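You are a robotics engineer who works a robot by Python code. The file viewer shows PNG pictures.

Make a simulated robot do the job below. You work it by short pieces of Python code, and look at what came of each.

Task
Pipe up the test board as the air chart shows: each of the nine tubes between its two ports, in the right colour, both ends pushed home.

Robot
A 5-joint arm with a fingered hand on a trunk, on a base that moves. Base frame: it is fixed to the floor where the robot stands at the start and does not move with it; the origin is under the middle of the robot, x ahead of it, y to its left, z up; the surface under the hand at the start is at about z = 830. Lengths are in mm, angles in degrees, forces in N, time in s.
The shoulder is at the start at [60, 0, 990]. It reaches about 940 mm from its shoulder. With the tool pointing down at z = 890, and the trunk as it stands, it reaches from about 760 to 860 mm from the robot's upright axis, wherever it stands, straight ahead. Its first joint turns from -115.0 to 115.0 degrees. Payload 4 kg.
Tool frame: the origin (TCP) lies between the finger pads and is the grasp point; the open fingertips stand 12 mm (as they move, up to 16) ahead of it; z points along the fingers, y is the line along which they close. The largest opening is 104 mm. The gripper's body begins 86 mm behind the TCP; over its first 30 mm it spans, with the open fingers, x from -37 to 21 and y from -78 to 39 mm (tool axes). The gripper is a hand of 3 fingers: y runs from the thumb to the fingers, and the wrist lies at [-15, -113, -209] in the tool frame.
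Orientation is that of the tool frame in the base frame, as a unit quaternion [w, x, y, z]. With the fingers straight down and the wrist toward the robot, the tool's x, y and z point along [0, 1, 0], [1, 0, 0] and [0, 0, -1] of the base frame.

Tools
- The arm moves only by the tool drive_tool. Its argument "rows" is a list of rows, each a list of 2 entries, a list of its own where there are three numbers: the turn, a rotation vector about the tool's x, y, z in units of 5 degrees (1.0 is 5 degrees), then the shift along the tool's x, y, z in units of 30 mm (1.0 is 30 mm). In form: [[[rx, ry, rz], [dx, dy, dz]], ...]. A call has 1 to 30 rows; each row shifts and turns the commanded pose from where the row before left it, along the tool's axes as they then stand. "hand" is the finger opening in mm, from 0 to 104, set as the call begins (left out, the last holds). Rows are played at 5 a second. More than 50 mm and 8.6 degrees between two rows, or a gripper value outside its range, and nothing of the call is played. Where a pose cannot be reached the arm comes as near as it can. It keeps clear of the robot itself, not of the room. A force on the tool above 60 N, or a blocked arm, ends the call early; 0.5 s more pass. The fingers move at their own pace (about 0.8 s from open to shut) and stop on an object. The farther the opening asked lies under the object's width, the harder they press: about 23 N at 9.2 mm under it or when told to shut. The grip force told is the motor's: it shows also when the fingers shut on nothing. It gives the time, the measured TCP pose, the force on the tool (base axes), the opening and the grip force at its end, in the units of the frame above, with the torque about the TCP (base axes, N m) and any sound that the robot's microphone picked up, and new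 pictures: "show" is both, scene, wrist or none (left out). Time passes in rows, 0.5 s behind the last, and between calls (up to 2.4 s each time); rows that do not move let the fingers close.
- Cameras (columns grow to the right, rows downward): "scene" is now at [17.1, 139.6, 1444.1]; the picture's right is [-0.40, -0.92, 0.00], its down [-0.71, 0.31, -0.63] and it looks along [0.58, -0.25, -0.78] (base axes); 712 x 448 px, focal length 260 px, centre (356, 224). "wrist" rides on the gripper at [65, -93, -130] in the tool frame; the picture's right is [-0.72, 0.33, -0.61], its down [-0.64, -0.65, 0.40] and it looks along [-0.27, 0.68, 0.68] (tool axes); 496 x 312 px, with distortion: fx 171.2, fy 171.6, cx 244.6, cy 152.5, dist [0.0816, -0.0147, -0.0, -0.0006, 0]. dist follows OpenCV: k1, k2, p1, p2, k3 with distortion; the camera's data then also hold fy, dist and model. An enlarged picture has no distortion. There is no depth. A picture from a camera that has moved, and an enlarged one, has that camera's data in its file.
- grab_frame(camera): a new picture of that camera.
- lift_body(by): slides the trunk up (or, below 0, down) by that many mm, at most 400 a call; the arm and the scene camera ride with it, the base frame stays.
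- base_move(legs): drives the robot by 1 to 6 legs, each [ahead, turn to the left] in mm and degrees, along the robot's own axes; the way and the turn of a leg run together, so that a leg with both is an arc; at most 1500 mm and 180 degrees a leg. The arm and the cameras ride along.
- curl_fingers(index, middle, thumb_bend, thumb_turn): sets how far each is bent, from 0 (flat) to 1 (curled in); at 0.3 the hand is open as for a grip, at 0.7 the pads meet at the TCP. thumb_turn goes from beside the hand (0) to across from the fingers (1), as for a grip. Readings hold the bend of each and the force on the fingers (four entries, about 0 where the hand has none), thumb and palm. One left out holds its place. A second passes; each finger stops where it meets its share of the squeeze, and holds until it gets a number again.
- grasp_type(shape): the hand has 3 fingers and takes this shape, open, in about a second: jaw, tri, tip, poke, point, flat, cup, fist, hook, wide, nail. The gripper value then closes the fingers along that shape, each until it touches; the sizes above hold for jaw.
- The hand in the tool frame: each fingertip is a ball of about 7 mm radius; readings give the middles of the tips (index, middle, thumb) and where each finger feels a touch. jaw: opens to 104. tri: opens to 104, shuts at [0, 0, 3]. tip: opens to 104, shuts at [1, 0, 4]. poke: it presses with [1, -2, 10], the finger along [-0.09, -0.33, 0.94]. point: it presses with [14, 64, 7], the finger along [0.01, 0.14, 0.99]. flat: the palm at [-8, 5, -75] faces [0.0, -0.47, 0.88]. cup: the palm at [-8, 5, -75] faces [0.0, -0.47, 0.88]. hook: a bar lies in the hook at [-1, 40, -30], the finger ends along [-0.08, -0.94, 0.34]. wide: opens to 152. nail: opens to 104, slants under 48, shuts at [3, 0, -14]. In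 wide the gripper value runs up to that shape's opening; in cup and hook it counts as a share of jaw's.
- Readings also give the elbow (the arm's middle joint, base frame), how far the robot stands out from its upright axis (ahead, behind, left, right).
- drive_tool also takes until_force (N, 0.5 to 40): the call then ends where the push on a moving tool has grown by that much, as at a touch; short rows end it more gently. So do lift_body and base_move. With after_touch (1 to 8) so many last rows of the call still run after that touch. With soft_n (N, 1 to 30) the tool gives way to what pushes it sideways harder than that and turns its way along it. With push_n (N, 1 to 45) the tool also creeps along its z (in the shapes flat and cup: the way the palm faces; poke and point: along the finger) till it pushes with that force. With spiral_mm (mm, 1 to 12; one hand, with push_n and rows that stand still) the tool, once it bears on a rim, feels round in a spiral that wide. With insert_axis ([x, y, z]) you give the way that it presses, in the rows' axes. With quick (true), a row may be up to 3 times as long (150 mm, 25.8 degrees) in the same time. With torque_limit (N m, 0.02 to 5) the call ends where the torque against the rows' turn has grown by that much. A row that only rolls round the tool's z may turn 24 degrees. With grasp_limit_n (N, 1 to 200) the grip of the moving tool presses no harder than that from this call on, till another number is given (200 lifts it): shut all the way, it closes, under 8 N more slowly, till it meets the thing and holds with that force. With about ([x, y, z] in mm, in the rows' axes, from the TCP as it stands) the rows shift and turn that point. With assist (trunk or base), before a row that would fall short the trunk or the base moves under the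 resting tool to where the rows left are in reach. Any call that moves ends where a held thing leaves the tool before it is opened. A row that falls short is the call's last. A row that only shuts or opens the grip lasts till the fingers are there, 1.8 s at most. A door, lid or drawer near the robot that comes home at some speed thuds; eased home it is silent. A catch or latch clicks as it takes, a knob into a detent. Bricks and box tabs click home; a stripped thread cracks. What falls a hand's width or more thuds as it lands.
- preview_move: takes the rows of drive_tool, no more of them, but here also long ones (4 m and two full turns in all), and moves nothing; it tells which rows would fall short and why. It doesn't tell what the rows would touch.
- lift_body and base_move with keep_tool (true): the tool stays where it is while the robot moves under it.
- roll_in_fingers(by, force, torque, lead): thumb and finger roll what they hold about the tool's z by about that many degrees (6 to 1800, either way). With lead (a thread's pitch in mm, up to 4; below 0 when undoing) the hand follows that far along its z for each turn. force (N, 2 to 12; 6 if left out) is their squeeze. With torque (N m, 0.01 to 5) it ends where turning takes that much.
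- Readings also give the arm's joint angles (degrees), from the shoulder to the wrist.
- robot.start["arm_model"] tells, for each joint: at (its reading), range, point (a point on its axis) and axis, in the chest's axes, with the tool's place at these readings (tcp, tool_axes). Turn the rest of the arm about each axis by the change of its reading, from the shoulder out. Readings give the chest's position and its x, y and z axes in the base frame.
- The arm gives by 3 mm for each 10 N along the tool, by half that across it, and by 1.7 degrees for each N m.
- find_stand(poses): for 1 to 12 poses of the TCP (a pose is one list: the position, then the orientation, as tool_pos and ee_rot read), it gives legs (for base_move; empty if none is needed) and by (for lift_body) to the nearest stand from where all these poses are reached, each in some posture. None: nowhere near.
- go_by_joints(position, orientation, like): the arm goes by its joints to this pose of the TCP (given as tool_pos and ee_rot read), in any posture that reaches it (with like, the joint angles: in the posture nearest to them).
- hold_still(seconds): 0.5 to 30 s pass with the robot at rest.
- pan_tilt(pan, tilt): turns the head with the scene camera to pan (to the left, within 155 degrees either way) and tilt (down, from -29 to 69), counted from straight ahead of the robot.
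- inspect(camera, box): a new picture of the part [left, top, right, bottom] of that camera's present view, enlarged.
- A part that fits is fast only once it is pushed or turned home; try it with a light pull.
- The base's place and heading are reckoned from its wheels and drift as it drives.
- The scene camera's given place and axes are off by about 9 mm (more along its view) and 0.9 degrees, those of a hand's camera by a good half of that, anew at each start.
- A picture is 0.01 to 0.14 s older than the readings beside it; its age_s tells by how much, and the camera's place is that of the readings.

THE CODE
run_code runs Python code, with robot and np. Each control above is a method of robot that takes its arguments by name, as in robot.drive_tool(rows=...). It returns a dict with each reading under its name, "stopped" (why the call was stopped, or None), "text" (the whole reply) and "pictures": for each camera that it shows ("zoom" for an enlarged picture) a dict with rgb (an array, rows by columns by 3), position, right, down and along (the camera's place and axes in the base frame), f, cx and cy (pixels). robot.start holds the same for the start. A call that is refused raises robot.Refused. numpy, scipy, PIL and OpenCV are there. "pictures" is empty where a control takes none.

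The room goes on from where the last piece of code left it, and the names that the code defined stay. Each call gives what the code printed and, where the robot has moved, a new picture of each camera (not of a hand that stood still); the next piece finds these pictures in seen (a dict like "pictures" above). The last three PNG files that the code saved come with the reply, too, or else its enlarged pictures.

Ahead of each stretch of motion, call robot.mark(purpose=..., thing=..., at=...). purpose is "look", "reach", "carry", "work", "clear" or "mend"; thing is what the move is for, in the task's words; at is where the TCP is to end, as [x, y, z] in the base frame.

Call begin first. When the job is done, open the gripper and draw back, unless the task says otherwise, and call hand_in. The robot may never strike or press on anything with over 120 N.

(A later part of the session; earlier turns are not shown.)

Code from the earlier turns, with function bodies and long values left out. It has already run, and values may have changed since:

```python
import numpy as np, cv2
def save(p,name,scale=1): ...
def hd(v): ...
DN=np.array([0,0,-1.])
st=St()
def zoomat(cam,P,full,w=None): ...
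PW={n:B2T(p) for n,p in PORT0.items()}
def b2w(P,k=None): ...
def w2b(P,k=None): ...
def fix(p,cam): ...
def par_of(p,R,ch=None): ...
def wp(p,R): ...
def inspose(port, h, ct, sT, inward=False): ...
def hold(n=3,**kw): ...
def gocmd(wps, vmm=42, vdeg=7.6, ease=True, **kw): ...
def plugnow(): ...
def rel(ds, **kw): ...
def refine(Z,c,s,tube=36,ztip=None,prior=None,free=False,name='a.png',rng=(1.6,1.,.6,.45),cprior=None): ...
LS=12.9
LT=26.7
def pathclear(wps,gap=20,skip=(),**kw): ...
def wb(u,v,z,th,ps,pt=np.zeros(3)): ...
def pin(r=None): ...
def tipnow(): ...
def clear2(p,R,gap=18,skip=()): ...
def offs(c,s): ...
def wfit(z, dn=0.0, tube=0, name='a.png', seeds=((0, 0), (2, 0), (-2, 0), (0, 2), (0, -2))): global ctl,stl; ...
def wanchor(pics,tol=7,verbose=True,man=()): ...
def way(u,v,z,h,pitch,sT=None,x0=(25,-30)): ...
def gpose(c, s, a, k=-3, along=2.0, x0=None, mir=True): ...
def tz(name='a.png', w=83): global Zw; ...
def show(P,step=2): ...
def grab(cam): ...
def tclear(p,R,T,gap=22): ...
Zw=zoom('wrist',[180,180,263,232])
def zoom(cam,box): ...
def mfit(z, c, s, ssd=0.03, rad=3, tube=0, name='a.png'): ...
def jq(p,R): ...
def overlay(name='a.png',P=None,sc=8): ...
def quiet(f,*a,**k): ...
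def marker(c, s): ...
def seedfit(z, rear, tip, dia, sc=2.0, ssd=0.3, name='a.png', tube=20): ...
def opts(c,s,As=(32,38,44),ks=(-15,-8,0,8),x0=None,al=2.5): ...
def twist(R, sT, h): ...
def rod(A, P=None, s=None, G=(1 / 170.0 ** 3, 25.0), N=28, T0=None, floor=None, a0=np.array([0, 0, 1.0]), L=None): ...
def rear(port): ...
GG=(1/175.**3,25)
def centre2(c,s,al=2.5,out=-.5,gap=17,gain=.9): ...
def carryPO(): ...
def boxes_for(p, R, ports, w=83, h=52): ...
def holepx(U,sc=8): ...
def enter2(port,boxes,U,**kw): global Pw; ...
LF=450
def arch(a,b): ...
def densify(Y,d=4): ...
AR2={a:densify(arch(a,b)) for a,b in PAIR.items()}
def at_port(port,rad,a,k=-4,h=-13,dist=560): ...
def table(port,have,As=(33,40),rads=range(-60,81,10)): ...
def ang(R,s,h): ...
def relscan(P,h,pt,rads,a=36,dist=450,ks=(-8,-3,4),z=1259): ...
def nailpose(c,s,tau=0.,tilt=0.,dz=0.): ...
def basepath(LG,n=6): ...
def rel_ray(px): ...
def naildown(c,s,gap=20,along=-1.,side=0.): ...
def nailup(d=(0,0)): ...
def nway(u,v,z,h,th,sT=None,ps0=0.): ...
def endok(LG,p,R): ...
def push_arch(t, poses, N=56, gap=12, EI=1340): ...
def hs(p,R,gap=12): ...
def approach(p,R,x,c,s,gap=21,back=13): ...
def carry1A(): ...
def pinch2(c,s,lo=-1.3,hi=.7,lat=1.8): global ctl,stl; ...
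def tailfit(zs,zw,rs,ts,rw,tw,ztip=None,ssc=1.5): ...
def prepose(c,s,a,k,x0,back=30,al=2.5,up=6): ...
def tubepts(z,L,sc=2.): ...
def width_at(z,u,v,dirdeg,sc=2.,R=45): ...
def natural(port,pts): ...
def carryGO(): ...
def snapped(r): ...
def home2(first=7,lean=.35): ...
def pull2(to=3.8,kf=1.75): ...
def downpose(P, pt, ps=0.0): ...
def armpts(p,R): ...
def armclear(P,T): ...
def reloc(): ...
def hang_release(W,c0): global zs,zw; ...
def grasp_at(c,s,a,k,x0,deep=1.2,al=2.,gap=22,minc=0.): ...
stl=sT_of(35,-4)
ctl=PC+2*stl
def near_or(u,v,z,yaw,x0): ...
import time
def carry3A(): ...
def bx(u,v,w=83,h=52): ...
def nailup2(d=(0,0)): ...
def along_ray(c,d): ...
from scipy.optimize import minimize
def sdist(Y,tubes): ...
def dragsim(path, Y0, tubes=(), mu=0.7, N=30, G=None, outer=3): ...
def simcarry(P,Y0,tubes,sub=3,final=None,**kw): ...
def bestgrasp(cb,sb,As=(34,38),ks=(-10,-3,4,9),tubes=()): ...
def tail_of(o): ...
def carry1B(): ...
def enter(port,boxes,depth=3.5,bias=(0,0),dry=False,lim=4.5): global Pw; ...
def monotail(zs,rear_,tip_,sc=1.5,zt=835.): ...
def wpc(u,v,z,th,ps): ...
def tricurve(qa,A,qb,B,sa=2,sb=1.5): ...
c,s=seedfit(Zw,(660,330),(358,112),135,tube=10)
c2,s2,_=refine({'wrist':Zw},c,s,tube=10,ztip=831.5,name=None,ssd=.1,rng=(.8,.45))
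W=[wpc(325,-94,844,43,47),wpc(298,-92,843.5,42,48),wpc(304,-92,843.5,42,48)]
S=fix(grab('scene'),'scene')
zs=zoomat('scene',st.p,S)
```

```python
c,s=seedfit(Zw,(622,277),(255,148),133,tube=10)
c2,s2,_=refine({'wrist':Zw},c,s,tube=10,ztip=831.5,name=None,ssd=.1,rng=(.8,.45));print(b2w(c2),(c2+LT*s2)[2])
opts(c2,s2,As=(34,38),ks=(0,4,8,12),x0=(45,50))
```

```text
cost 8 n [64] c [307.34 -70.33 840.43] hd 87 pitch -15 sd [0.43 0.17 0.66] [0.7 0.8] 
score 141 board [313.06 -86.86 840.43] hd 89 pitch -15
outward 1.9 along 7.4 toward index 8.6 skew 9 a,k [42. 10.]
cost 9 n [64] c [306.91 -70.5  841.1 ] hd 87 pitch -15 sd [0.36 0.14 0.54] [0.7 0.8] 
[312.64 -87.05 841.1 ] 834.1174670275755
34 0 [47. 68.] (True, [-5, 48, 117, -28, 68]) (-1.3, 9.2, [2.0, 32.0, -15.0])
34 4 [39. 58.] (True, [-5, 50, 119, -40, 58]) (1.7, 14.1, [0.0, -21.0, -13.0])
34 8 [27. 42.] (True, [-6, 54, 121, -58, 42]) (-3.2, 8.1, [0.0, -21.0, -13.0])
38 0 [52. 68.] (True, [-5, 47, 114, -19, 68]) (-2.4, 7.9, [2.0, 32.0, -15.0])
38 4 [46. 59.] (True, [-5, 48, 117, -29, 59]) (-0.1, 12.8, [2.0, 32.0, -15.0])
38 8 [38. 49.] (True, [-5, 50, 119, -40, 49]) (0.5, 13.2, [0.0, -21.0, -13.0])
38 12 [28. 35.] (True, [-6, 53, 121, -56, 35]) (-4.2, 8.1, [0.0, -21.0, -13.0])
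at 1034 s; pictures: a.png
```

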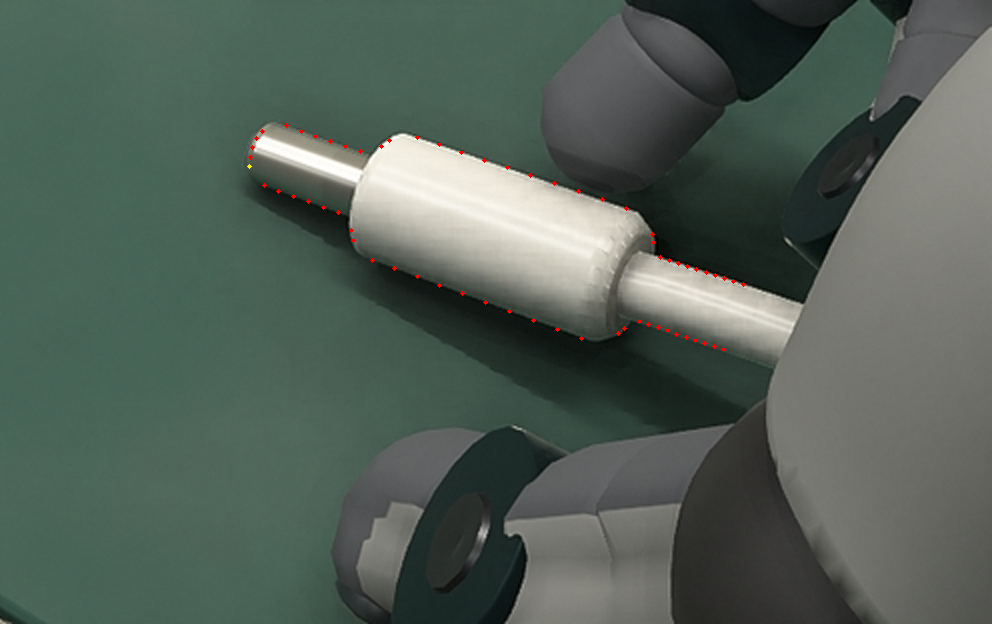

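```python
c=(c+c2)/2;s=s2
(p,R,x),=gpose(c,s,36,6,3.5,x0=(40,54));n_=np.cross(R[:,1],s);n_/=np.linalg.norm(n_);n_*=np.sign(n_@R[:,2]);p=p+n_*1.0;print(x,clear2(p,R,18))
e=st.p-st.cmd[0];robot.mark(purpose='reach',thing='free end of the white 1B tube',at=p.round().tolist())
gocmd([np.r_[p-.6*e,x]],vmm=6,vdeg=3,hand=19,grasp_limit_n=12);hold(1);tz('b.png');c,s=mfit(Zw,c,s,ssd=.05,tube=10);print('mark %.1f'%marker(c,s),(c+LT*s)[2])
```

```text
[38.41 52.97] (0.2, 12.5, [0.0, -22.0, -13.0])
t 1035 stop None pos [309.2 -77.9 845.1] err [ 2.39 -1.95  2.52] rot err 0.6 F [0.1, 0.2, 0.0] gap 20.0 grip 0.0
t 1036 None gap 18.9 grip 0.0 [0.1, 0.0, 0.1, 0.1, 0.1, 0.1] [[0.1, 17.0, 4.6], [-8.3, -4.1, -46.5], [-0.4, -17.0, 3.1]] None [0.07, 0.2, 0.36]
cost 5 n [48] c [307.1 -71.9 841.5] hd 90 pitch -15 sd [0.57 0.28 0.88] [0.8 0.9] 
score 113
outward 0.0 along 3.7 toward index -0.8 skew 5 a,k [37.  3.]
mark 0.7 834.6051383151054
at 1036 s; pictures: scene, wrist, b.png, a.png
```

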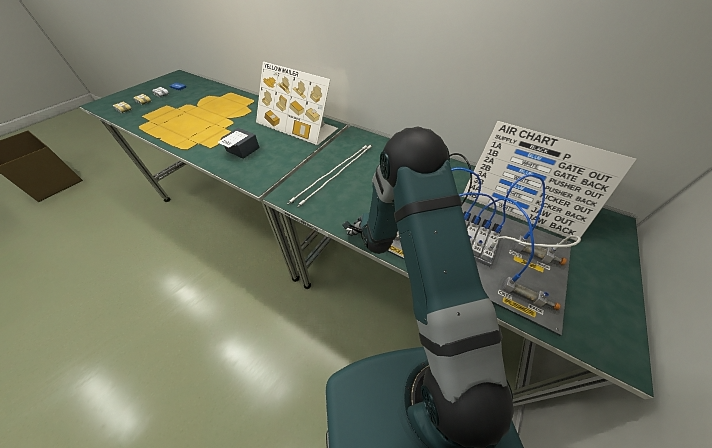

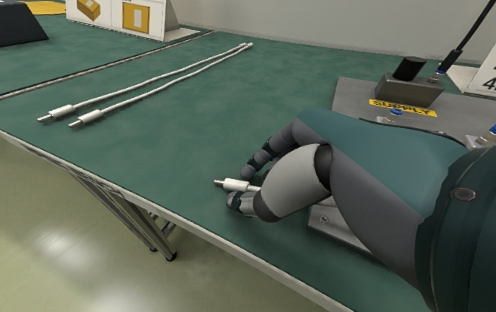

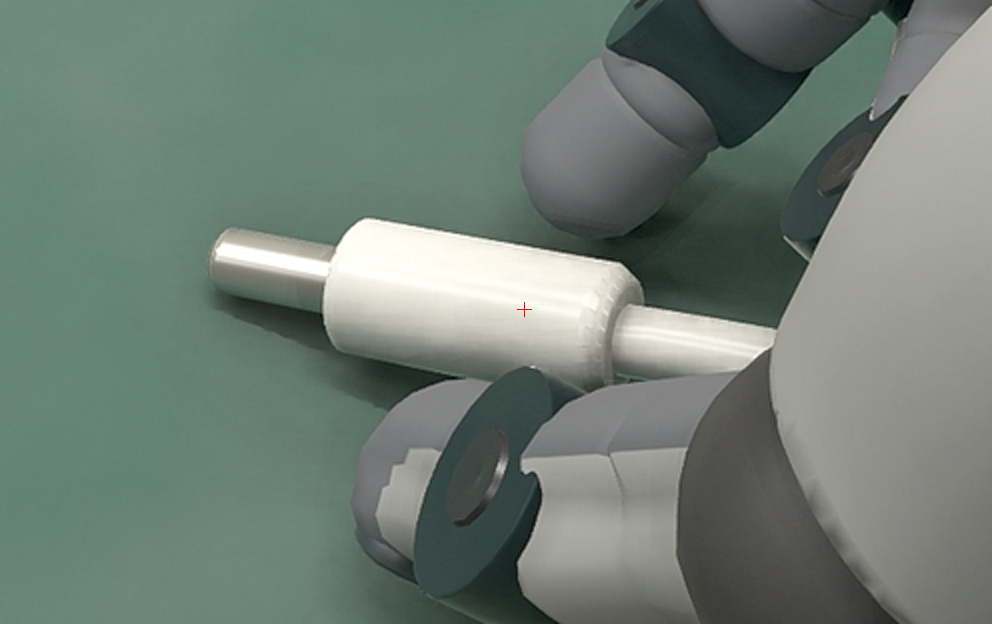

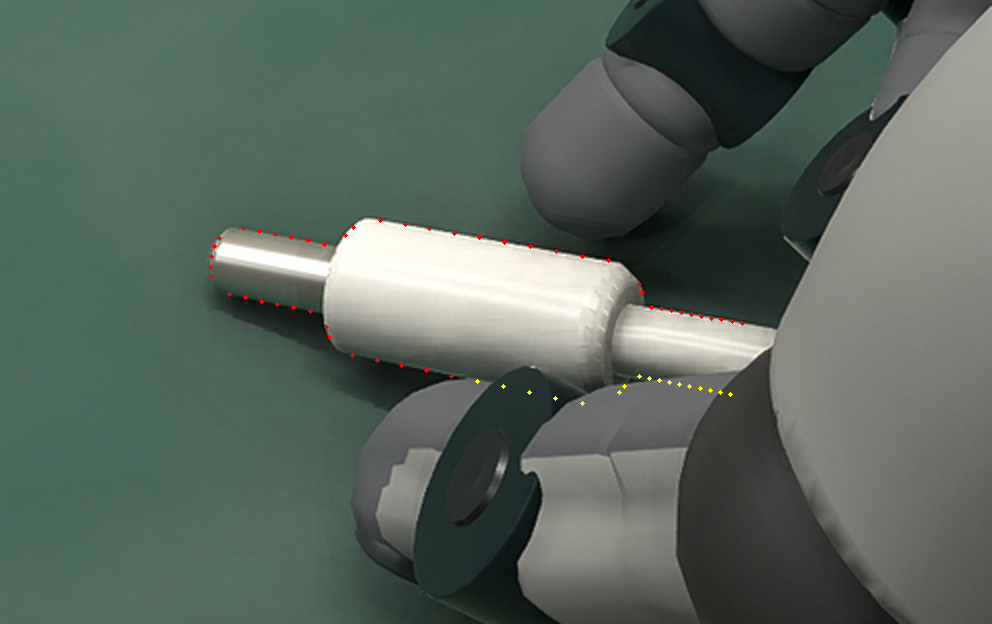

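```python
cA=c.copy();c,s=centre2(c,s,al=3.2,out=-1.7,gap=16,gain=1.);print(st.r['mean force'],st.r['finger forces'],(c+LT*s)[2])
q=fix(Zw,'wrist');v=c-q['position'];v/=np.linalg.norm(v);c=c+v*((cA-c)@v)*.5;d,_=offs(c,s)
```

```text
move [-0.71 -0.15 -1.74]
cost 3 n [37] c [306.61 -72.05 840.83] hd 90 pitch -15 sd [0.57 0.3  0.86] [0.7 0.8] 
score 84
outward -1.6 along 3.3 toward index -0.7 skew 6 a,k [37.  3.]
mark -0.2
[-0.16, -0.06, 0.41] [0.0, 0.1, 0.1, 0.1, 0.2, 0.0] 833.9369918822832
outward -1.7 along 3.2 toward index -0.8 skew 6 a,k [37.  3.]
at 1037 s; pictures: scene, wrist, b.png, a.png
```

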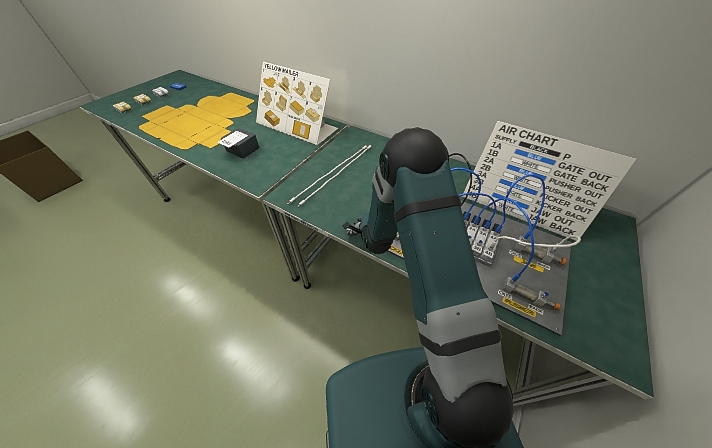

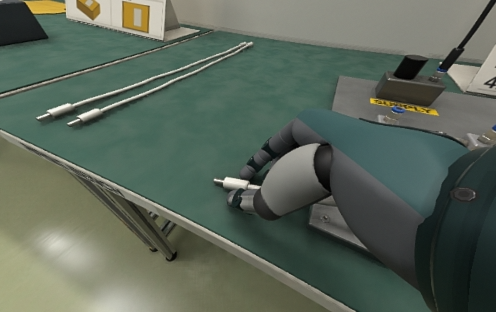

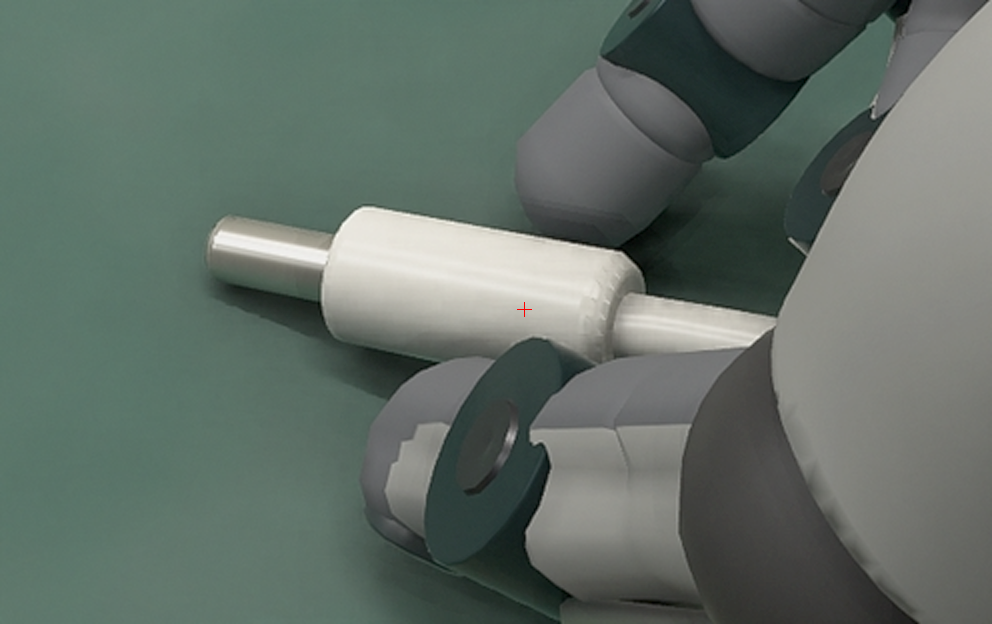

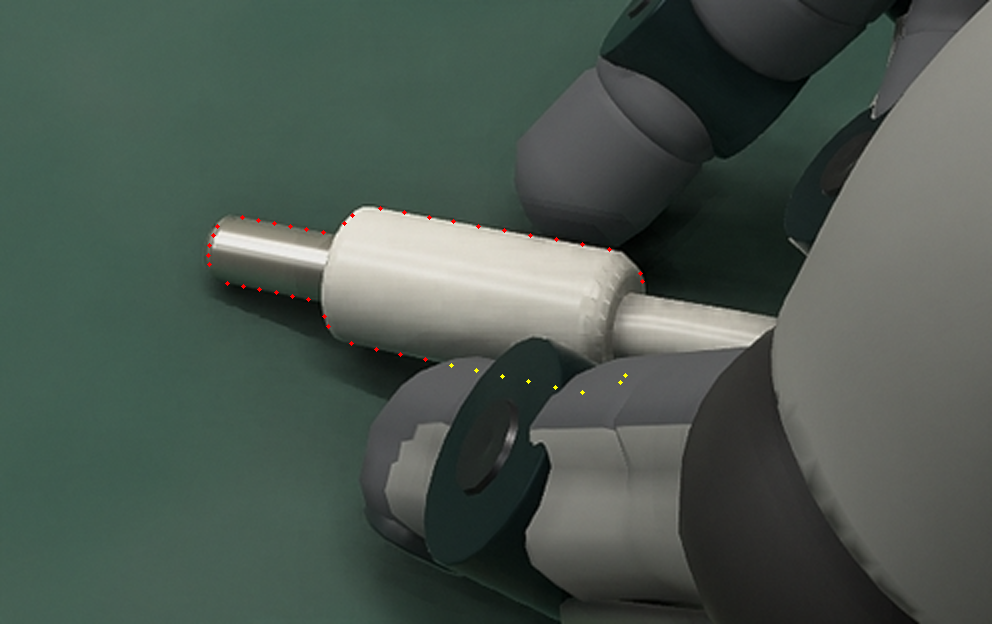

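```python
ok=pinch2(c,s,lo=-2.2,hi=-.8,lat=1.8);print(ok,marker(*plugnow()));hold(1);pin()
```

```text
t 1039 None gap 8.0 grip 5.6 [5.1, 0.0, 0.0, 0.1, 5.2, 0.1] [[1.2, 10.9, 3.8], [-8.6, -2.8, -56.2], [0.5, -11.5, 3.4]] [[0.7, 6.0, 4.5], None, [0.0, -5.1, 3.0]] [-0.14, -0.17, 0.35]
t 1038.8 F 5.1 5.2 tips [ 1.2 10.9  3.8] [  0.5 -11.5   3.4] dist 22.4 axis pt [-0.14  0.48  3.97] bias [-0.98  0.06  0.43]
cost 4 n [35] c [307.53 -72.05 839.93] hd 94 pitch -14 sd [0.37 0.23 0.55] [0.8 0.9] 
outward -0.3 along 3.3 toward index 0.2 skew 1 a,k [37. -0.]
False -0.6448999602037623
t 1039 None gap 8.1 grip 5.0 [5.1, 0.0, 0.0, 0.1, 5.1, 0.1] [[1.2, 10.9, 3.8], [-9.1, -2.9, -58.3], [0.5, -11.5, 3.4]] [[0.4, 6.0, 3.7], None, [-0.5, -5.4, 2.7]] [-0.15, -0.17, 0.41]
t 1039.1 F 5.1 5.1 tips [ 1.2 10.9  3.8] [  0.5 -11.5   3.4] dist 22.4 axis pt [-0.94  0.28  2.84] bias [-1.77 -0.03 -0.73]
at 1039 s; pictures: scene, wrist, b.png
```

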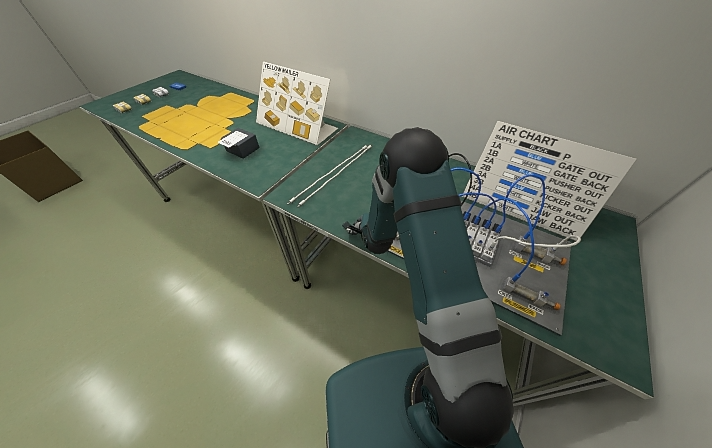

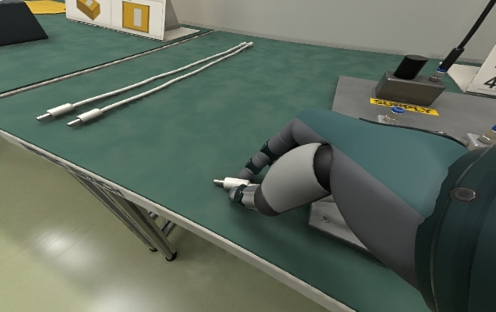

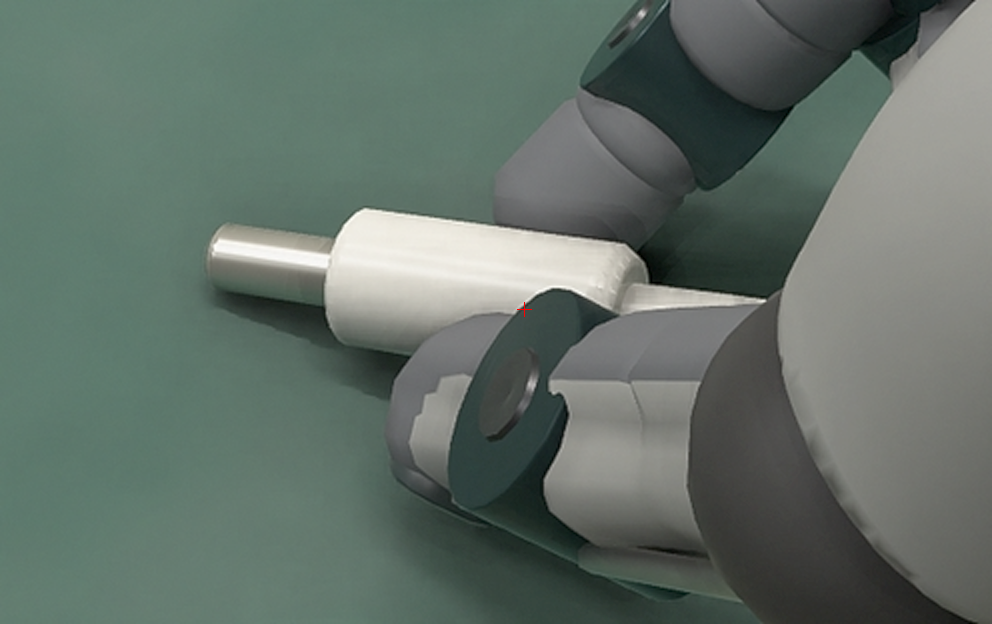

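```python
robot.mark(purpose='mend',thing='free end of the white 1B tube',at=st.p.round().tolist())
hold(3,hand=21);tz('b.png');c,s=mfit(Zw,c,s,ssd=.05,tube=10);print('mark %.1f'%marker(c,s),(c+LT*s)[2])
```

```text
t 1040 None gap 20.8 grip 0.1 [0.0, 0.0, 0.0, 0.0, 0.2, 0.1] [[0.4, 17.5, 3.8], [-8.4, -3.8, -48.2], [0.6, -18.2, 3.5]] None [0.11, 0.19, 0.13]
cost 6 n [50] c [305.64 -72.45 841.05] hd 91 pitch -15 sd [0.53 0.27 0.82] [0.8 0.8] 
score 116
outward -1.4 along 2.8 toward index -1.8 skew 3 a,k [37.  2.]
mark 0.5 834.2018879839064
at 1041 s; pictures: scene, wrist, b.png, a.png
```

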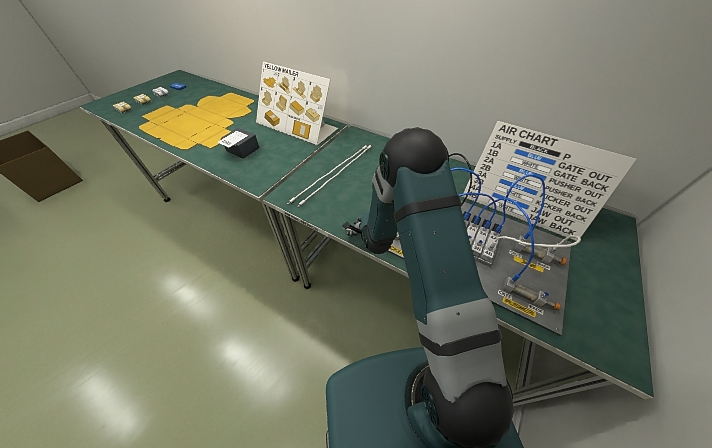

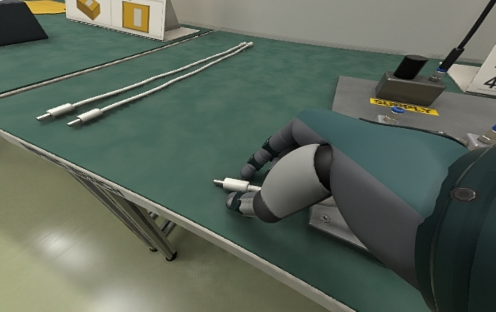

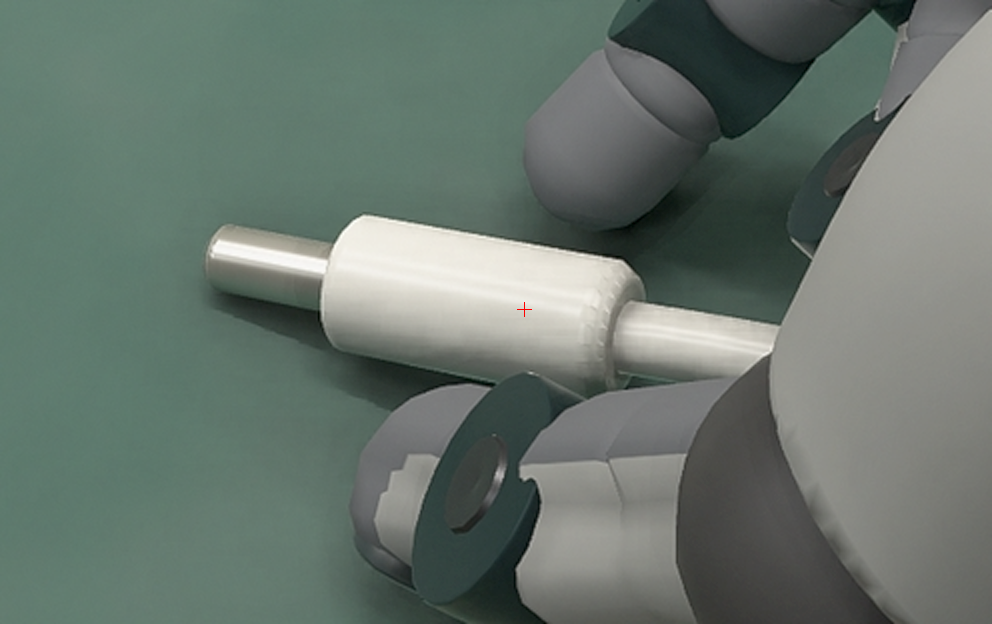

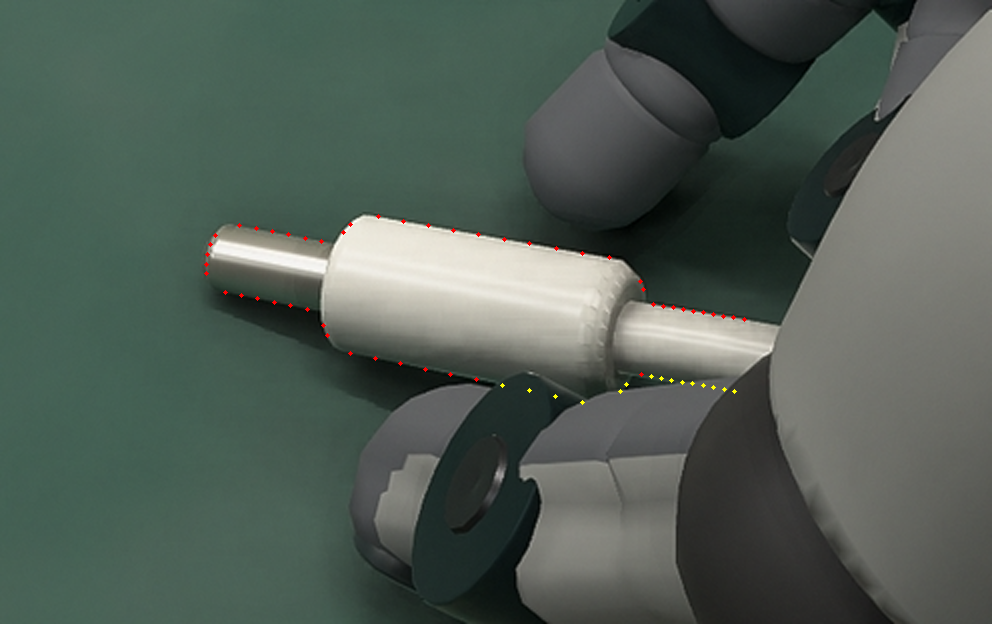

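```python
cA=c.copy();c,s=centre2(c,s,al=3.,out=-1.8,gap=17,gain=.9);print(st.r['mean force'],st.r['finger forces'],(c+LT*s)[2])
q=fix(Zw,'wrist');v=c-q['position'];v/=np.linalg.norm(v);c=c+v*((cA-c)@v)*.5;d,_=offs(c,s)
ok=pinch2(c,s,lo=-2.3,hi=-1.,lat=1.8);print(ok,marker(*plugnow()))
```

```text
move [-1.51 -0.37 -0.32]
cost 2 n [36] c [305.29 -71.85 839.96] hd 92 pitch -12 sd [0.62 0.33 0.93] [0.8 0.8] 
score 82
outward -0.7 along 3.8 toward index -1.0 skew 2 a,k [39.  1.]
mark 0.0
[-0.11, -0.18, 0.42] [0.6, 0.1, 0.0, 0.0, 0.7, 0.0] 834.2137970906385
outward -1.0 along 3.7 toward index -1.2 skew 2 a,k [39.  1.]
t 1043 None gap 11.7 grip 12.3 [9.5, 0.1, 0.0, 0.0, 9.4, 0.0] [[0.8, 9.9, 3.0], [-10.1, -2.4, -57.4], [-0.5, -10.9, 2.3]] [[1.2, 6.9, 3.4], None, [0.1, -6.3, 3.5]] [0.37, 0.15, 0.19]
t 1043.2 F 9.5 9.4 tips [0.8 9.9 3. ] [ -0.5 -10.9   2.3] dist 20.9 axis pt [1.35 0.24 4.5 ] bias [ 1.41 -0.12  2.1 ]
cost 4 n [35] c [305.74 -71.78 839.06] hd 95 pitch -11 sd [0.33 0.2  0.5 ] [0.8 0.8] 
outward 0.0 along 4.3 toward index -0.1 skew 2 a,k [41. -1.]
False -0.06300870847071303
at 1043 s; pictures: scene, wrist, a.png, b.png
```

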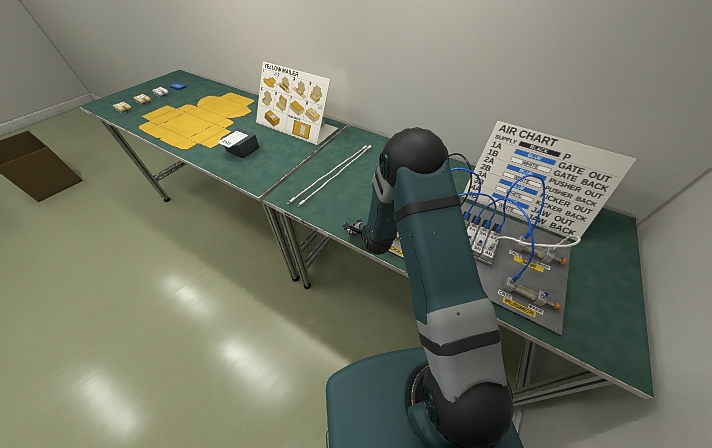

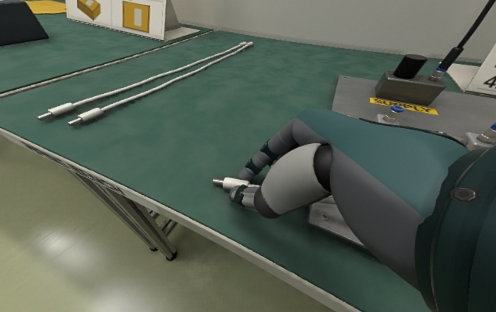

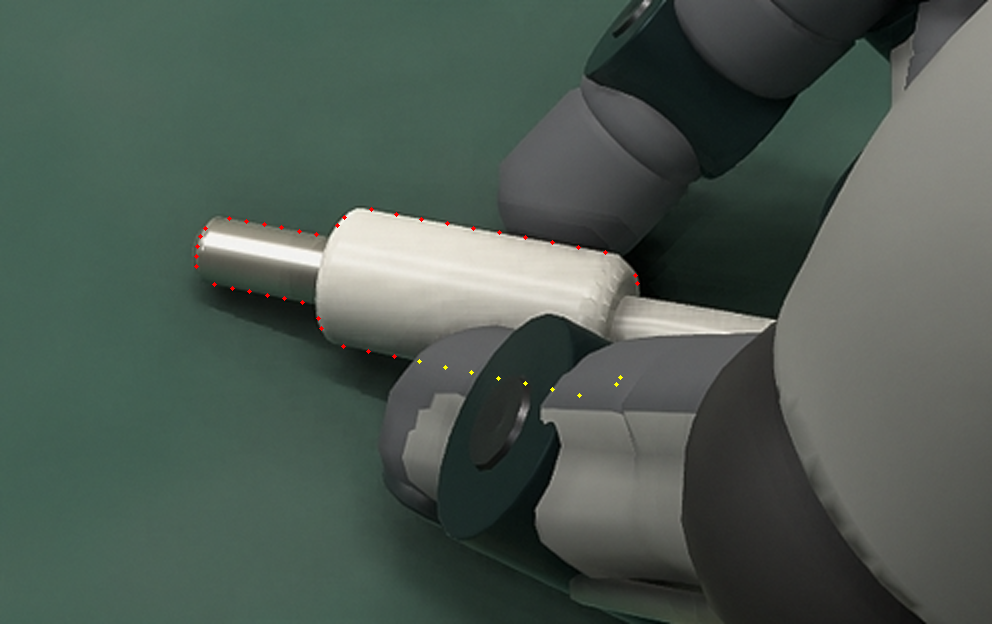

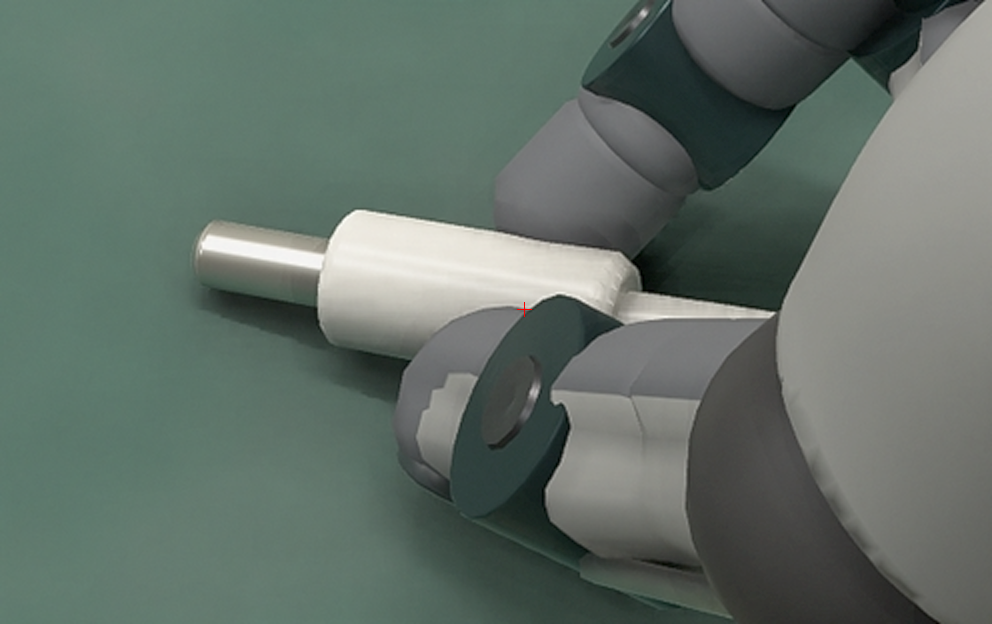

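```python
def resT(Y,N):
    s_=np.r_[0,np.cumsum(np.linalg.norm(np.diff(Y,axis=0),axis=1))];t=np.r_[np.linspace(0,LF,N+1),LF+LS]*s_[-1]/(LF+LS);Z=np.c_[[np.interp(t,s_,Y[:,i]) for i in range(3)]].T;T=np.diff(Z,axis=0);return T/np.linalg.norm(T,axis=1)[:,None]
def rods(spec,T0s,N=24,rc=9.,it=600):
    # several tubes in frictionless contact; spec: (rear, end place, end direction or None)
    w,mp=GG;h=LF/N;ln=np.r_[np.full(N,h),LS];ms=np.r_[np.full(N,w*h),w*mp];k=np.full(N+1,1/h);k[0]=k[-1]=2/h;a0=np.array([0,0,1.]);m=len(spec)
    B=np.zeros((3*N+1,N+1))
    for i in range(3*N+1): j=min(i//3,N-1);f=i/3-j;B[i,j]+=1-f;B[i,j+1]+=f
    def E(x):
        Xs=x.reshape(m,-1,3);e=0;S_=[]
        for (A,P,s),X in zip(spec,Xs):
            n=np.linalg.norm(X,axis=1)[:,None];T=X/n;D=np.diff(np.r_[a0[None],T],axis=0);e+=.5*(k*(D**2).sum(1)).sum();g=k[:,None]*D;g[:-1]-=(k[:,None]*D)[1:]
            Y=A+np.cumsum(T*ln[:,None],0);F=np.zeros_like(Y);e+=(ms*Y[:,2]).sum();F[:,2]+=ms;e+=.5e-4*((Y[-1]-P)**2).sum();F[-1]+=1e-4*(Y[-1]-P)
            if s is not None: e+=.5*((T[-1]-s)**2).sum();g[-1]+=(T[-1]-s)
            S_.append([n,T,g,F,B@np.r_[A[None],Y[:-1]]])
        for i in range(m):
            for j in range(i):
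                d=S_[i][4][:,None]-S_[j][4][None];r=np.linalg.norm(d,axis=2)+1e-9;pen=np.maximum(rc-r,0);e+=.5*5e-5*(pen**2).sum();f=-5e-5*(pen/r)[...,None]*d
                S_[i][3][:-1]+=(B.T@f.sum(1))[1:];S_[j][3][:-1]-=(B.T@f.sum(0))[1:]
        G_=[]
        for n,T,g,F,_ in S_:
            g=g+ln[:,None]*np.cumsum(F[::-1],0)[::-1];g=(g-T*(g*T).sum(1)[:,None])/n;e+=.01*((n-1)**2).sum();G_.append(g+.02*(n-1)*T)
        return e*100,np.ravel(G_)*100
    x=np.ravel(T0s)
    for _ in range(12):
        so=minimize(E,x,jac=True,method='L-BFGS-B',bounds=np.c_[x-.012,x+.012],options=dict(maxiter=it//12,ftol=1e-12,gtol=1e-6));x=so.x
    Ts=x.reshape(m,-1,3);Ts=Ts/np.linalg.norm(Ts,axis=2)[...,None]
    return [np.r_[A[None],A+np.cumsum(T*ln[:,None],0)] for (A,P,s),T in zip(spec,Ts)],Ts
def endspec(a,b): return (rear(a),PW[b]+[0,0,LS],DN)
Yw=np.array([[455,-430,926],[445,-420,975],[410,-385,1008],[362,-335,992],[335,-270,935],[318,-200,878],[312,-140,853],[312,-87,840.]]);Yk=rod(rear('3A'),PW['KO']+[0,0,LS],s=DN,G=GG)[0]
Ts=[resT(Yw,24),resT(Yk,24)];pts=densify(np.array([[312,-87,840],[330,-95,890],[380,-120,945],[430,-165,965],[465,-212,945],[471,-224,922.]]),8);t0=time.time()
for i,Pt in enumerate(pts):
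    Ys,Ts=rods([(rear('1B'),Pt,None),endspec('3A','KO')],Ts,it=240)
    if i%3==0 or i==len(pts)-1:
        d=np.linalg.norm(densify(Ys[0])[:,None]-densify(Ys[1])[None],axis=2);j=np.unravel_index(d.argmin(),d.shape)
        print(Pt.round(),'hd %.0f pitch %.0f'%(hd(Ts[0][-1]),np.degrees(np.arcsin(Ts[0][-1][2]))),'contact',densify(Ys[0])[j[0]].round(),d.min().round())
print(time.time()-t0)
```

```text
[312. -87. 840.] hd 95 pitch -23 contact [ 367. -319.  980.] 8.0
[320. -91. 862.] hd 95 pitch -36 contact [ 377. -322. 1008.] 8.0
[328. -94. 885.] hd 92 pitch -38 contact [ 383. -331. 1023.] 8.0
[ 342. -101.  903.] hd 90 pitch -41 contact [ 392. -337. 1038.] 8.0
[ 357. -108.  920.] hd 85 pitch -44 contact [ 399. -348. 1049.] 8.0
[ 372. -116.  936.] hd 82 pitch -46 contact [ 407. -359. 1058.] 8.0
[ 388. -128.  948.] hd 78 pitch -50 contact [ 414. -366. 1066.] 8.0
[ 406. -143.  955.] hd 70 pitch -54 contact [ 420. -377. 1069.] 8.0
[ 423. -158.  962.] hd 67 pitch -59 contact [ 427. -384. 1075.] 8.0
[ 438. -175.  961.] hd 58 pitch -64 contact [ 431. -392. 1075.] 8.0
[ 451. -194.  953.] hd 37 pitch -68 contact [ 430. -394. 1075.] 8.0
[ 465. -212.  945.] hd 14 pitch -70 contact [ 430. -394. 1075.] 9.0
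[ 470. -223.  924.] hd -5 pitch -68 contact [ 427. -385. 1074.] 8.0
10.719883918762207
at 1043 s; pictures: none, as the robot has not moved
```

```python
th,ps=par_of(st.p,st.R);print(th,ps)
W=[wb(313,-92,864,38,46),wb(335,-102,905,38,22),way(385,-128,950,88,-52,x0=(42,15)),way(435,-175,968,80,-68,x0=(38,-10)),way(467,-215,942,70,-84,x0=(36,-40)),wp(*inspose('GB',13,ctl,stl))]
print(np.array(W).round());P=pathclear(W,12,vmm=28,vdeg=5);show(P)
Ys,Ts=rods([endspec('1B','GB'),endspec('3A','KO')],Ts,it=900);Wfin,Kfin=densify(Ys[0]),densify(Ys[1]);print(Ys[0][::3].round(),Ys[1][::3].round())
for t in (Wfin,Kfin,AR2['3A'],AR2['1A']): print([tclear(a,b,t,12)[0] for a,b in P[8:]])
print(boxes_for(*inspose('GB',13,ctl,stl),['GB','KB','2B','3B']))
```

```text
38.88851978906851 52.75419966614397
[[ 307.  -75.  864.   38.   46.]
 [ 329.  -86.  905.   38.   22.]
 [ 377. -115.  950.   13.  -21.]
 [ 425. -164.  968.   21.  -35.]
 [ 456. -205.  942.   31.  -50.]
 [ 458. -212.  929.   36.  -54.]]
n 26 all ok True qmin [ -5.  36.   0. 114.   0. -64. -54.] qmax [  9.  49.   0. 125.   0. -27.  50.]
[7.6, 20.7, 30.3, 38.7, 46.1, 52.8, 59.0, 64.2, 67.0, 66.1, 65.7, 65.7, 66.2, 67.2, 68.5, 70.4, 74.3, 81.8, 85.9, 84.2, 75.0, 64.0, 53.8, 45.6, 39.6, 36.8]
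   [313. -93. 851.] True [ -5.  49. 120. -40.  50.] tube dir -81 pitch -12  y-share 1.00 7.6
   [315. -93. 876.] True [ -5.  44. 121. -37.  41.] tube dir -77 pitch -18  y-share 0.99 30.3
   [325. -97. 893.] True [ -5.  41. 120. -34.  31.] tube dir -73 pitch -25  y-share 0.98 46.1
   [ 337. -103.  907.] True [ -4.  39. 120. -31.  20.] tube dir -69 pitch -32  y-share 0.97 59.0
   [ 345. -107.  918.] True [ -4.  38. 121. -35.  11.] tube dir -68 pitch -38  y-share 0.93 67.0
   [ 353. -110.  926.] True [ -3.  39. 123. -43.   3.] tube dir -71 pitch -41  y-share 0.85 65.7
   [ 360. -114.  933.] True [ -3.  40. 124. -53.  -4.] tube dir -77 pitch -44  y-share 0.72 66.2
   [ 370. -119.  940.] True [ -2.  42. 125. -61. -12.] tube dir -84 pitch -47  y-share 0.54 68.5
   [ 386. -128.  950.] True [ -1.  42. 125. -64. -21.] tube dir -92 pitch -52  y-share 0.35 74.3
   [ 415. -155.  964.] True [  2.  38. 124. -54. -30.] tube dir -98 pitch -61  y-share 0.26 85.9
   [ 442. -183.  967.] True [  5.  36. 121. -44. -38.] tube dir -101 pitch -71  y-share 0.20 75.0
   [ 463. -208.  950.] True [  8.  37. 118. -36. -46.] tube dir -107 pitch -80  y-share 0.07 53.8
   [ 470. -221.  933.] True [  9.  38. 115. -28. -53.] tube dir -112 pitch -88  y-share -0.06 39.6
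   [ 470. -222.  929.] True [  9.  38. 114. -27. -54.] tube dir 11 pitch -90  y-share 0.87 36.8
[[ 455. -430.  926.]
 [ 451. -427.  982.]
 [ 440. -410. 1034.]
 [ 428. -371. 1073.]
 [ 424. -317. 1083.]
 [ 429. -267. 1060.]
 [ 441. -236. 1015.]
 [ 455. -224.  962.]
 [ 469. -223.  907.]] [[ 527. -502.  926.]
 [ 524. -496.  982.]
 [ 512. -473. 1032.]
 [ 488. -436. 1066.]
 [ 455. -392. 1075.]
 [ 420. -353. 1057.]
 [ 390. -326. 1018.]
 [ 372. -312.  967.]
 [ 366. -309.  911.]]
[118, 118, 119, 119, 120, 119, 118, 114, 105, 86, 64, 42, 24, 7, -7, -3, 0, -1]
[113, 112, 110, 108, 106, 104, 101, 97, 94, 86, 77, 69, 61, 50, 40, 33, 30, 29]
[113, 112, 110, 108, 106, 103, 100, 97, 93, 86, 77, 68, 61, 50, 40, 34, 32, 31]
[168, 168, 168, 168, 168, 167, 166, 163, 158, 146, 131, 114, 97, 81, 68, 60, 56, 55]
{'GB': (array([201., 180.]), 196), 'KB': (array([125., 110.]), 122), '2B': (array([-29., 840.]), 256), '3B': (array([-165., 1217.]), 284)}
at 1043 s; pictures: 1771_zoom.png
```

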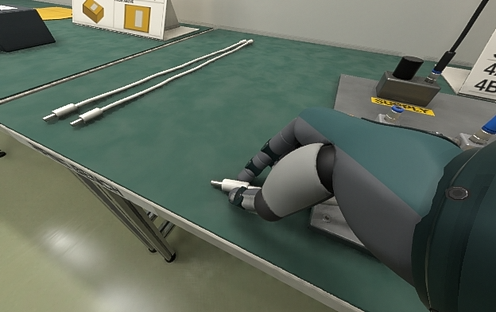

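```python
W=[wb(312,-92,866,37,45),wb(335,-103,908,32,18),wb(385,-129,952,26,-12),wb(434,-175,970,27,-34),wb(466,-214,946,33,-49),wp(*inspose('GB',13,ctl,stl))]
P=pathclear(W,12,vmm=28,vdeg=5);show(P)
```

```text
n 23 all ok True qmin [ -6.  34.   0. 114.   0. -43. -54.] qmax [  9.  49.   0. 123.   0. -27.  50.]
[7.0, 19.8, 28.6, 35.9, 42.2, 48.1, 54.1, 60.8, 67.3, 66.7, 67.7, 70.3, 73.3, 77.0, 83.2, 88.8, 91.3, 82.4, 71.3, 60.2, 50.6, 41.5, 36.8]
   [313. -93. 850.] True [ -5.  49. 120. -40.  50.] tube dir -82 pitch -12  y-share 1.00 7.0
   [313. -92. 874.] True [ -6.  45. 121. -40.  41.] tube dir -77 pitch -17  y-share 0.99 28.6
   [320. -96. 890.] True [ -5.  43. 122. -40.  31.] tube dir -74 pitch -23  y-share 0.97 42.2
   [ 331. -101.  903.] True [ -4.  41. 122. -41.  21.] tube dir -72 pitch -29  y-share 0.94 54.1
   [ 344. -107.  918.] True [ -4.  39. 123. -41.  11.] tube dir -71 pitch -36  y-share 0.90 67.3
   [ 360. -115.  934.] True [ -3.  37. 123. -42.   2.] tube dir -72 pitch -43  y-share 0.83 67.7
   [ 378. -125.  948.] True [ -1.  36. 122. -42.  -9.] tube dir -74 pitch -50  y-share 0.75 73.3
   [ 399. -140.  960.] True [  1.  35. 122. -40. -19.] tube dir -78 pitch -58  y-share 0.66 83.2
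   [ 424. -164.  969.] True [  3.  34. 121. -38. -29.] tube dir -83 pitch -67  y-share 0.54 91.3
   [ 448. -191.  965.] True [  6.  34. 119. -35. -40.] tube dir -91 pitch -76  y-share 0.37 71.3
   [ 466. -215.  945.] True [  8.  37. 116. -29. -49.] tube dir -95 pitch -85  y-share 0.26 50.6
   [ 470. -222.  929.] True [  9.  38. 114. -27. -54.] tube dir 11 pitch -90  y-share 0.87 36.8
   [ 470. -222.  929.] True [  9.  38. 114. -27. -54.] tube dir 11 pitch -90  y-share 0.87 36.8
at 1043 s; pictures: none, as the robot has not moved
```

```python
robot.mark(purpose='carry',thing='white tube end to GATE BACK',at=W[-1][:3].round().tolist())
r=gocmd(W,vmm=28,vdeg=5.2);pin();tz('b.png');c,s=wfit(Zw,name=None);print(b2w(tipnow()),s,marker(c,s))
```

```text
t 1048 stop None pos [ 458.8 -212.7  926.9] err [ 0.38 -0.25 -1.96] rot err 0.4 F [-0.1, -0.5, -0.9] gap 7.3 grip 5.8
t 1048.0 F 3.7 4.0 tips [ 0.9 10.   3.9] [  0.6 -10.8   2.5] dist 20.8 axis pt [-1.84 -0.32  5.46] bias [-2.58 -0.34  2.22]
cost 11 n [34] c [ 463.33 -215.36  919.31] hd -4 pitch -81 sd [1.61 0.44 0.66] [0.5 1.3] 
outward 2.9 along 5.1 toward index 0.2 skew 5 a,k [32.  1.]
[ 479.6  -225.12  892.97] [ 0.16 -0.01 -0.99] 1.620288859548275
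at 1048 s; pictures: scene, wrist, b.png
```

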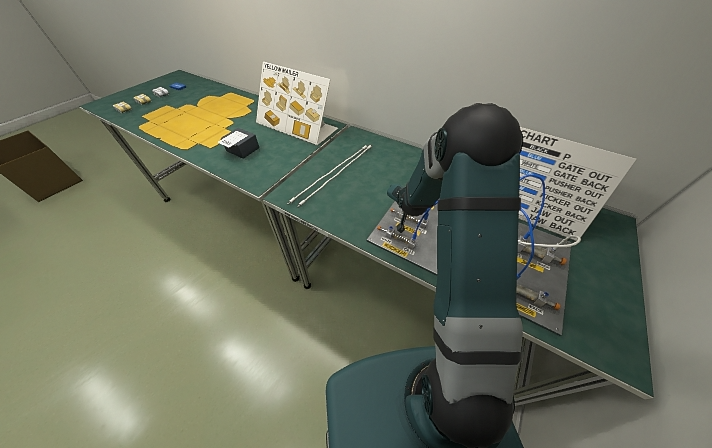

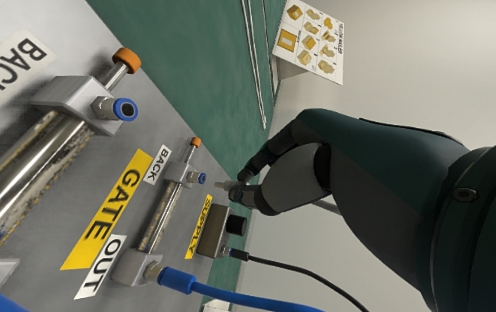

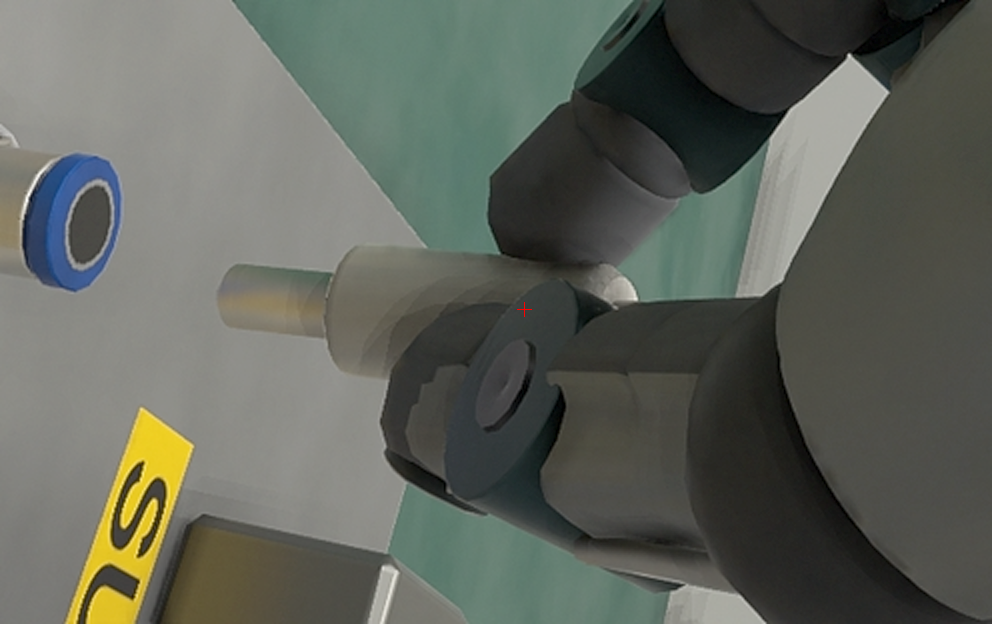

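```python
robot.mark(purpose='work',thing='white tube end into GATE BACK',at=w2b(PW['GB']+[0,0,20]).round().tolist())
Pw=wanchor([zoom('wrist',b) for b in (bx(203,178),bx(125,110))])('GB');print(Pw-w2b(PW['GB']))
tz('b.png');c,s=wfit(Zw,dn=3.,name=None);e=tipnow()-Pw;print(e,s)
d=-(e-[0,0,3.]);r=rel([d*[.4,.4,.2],d*[.4,.4,.4],d*[.2,.2,.4],[0,0,0],[0,0,0]]);pin()
tz('b.png');c,s=wfit(Zw,dn=3.,name=None);overlay(sc=8);print(tipnow()-Pw,s,marker(c,s))
```

```text
anchor [('GB', 0.01), ('KB', 0.01)] [-0.32  0.44 -1.02  0.01 -0.05  0.15] sd [0.41 0.35 0.42]
[-0.28  0.45 -1.02]
cost 5 n [32] c [ 464.1  -215.33  919.3 ] hd -9 pitch -79 sd [0.77 0.22 0.32] [0.3 1. ] 
outward 3.5 along 5.3 toward index 0.5 skew 4 a,k [30.  1.]
[10.02 -2.53 11.92] [ 0.19 -0.03 -0.98]
t 1050 stopped in row 1: the held thing left the tool; the commanded pose is now the measured one pos [ 458.7 -212.5  926.9] F [-0.2, 0.5, -0.1] None fing [0.0, 0.0, 0.1, 0.0, 0.0, 0.0] []
no pinch [[1.0, 5.5, 5.2], [0.3, -4.7, 3.4]] None [0.0, 0.0, 0.1, 0.0, 0.0, 0.0]
cost 0 n [3] c [ 460.56 -218.15  898.44] hd -125 pitch -80 sd [1.54 0.51 1.03] [3.3 1.5] 
outward 2.9 along 25.3 toward index -0.4 skew -1 a,k [ 43. -11.]
px/mm x [19. 14.] y [ 14. -41.] z [38.  6.] hole at [359. 129.]
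[-1.22 -8.21 -9.07] [-0.1  -0.14 -0.99] 1.3403253330431404
at 1050 s; pictures: scene, wrist, b.png, a.png
```

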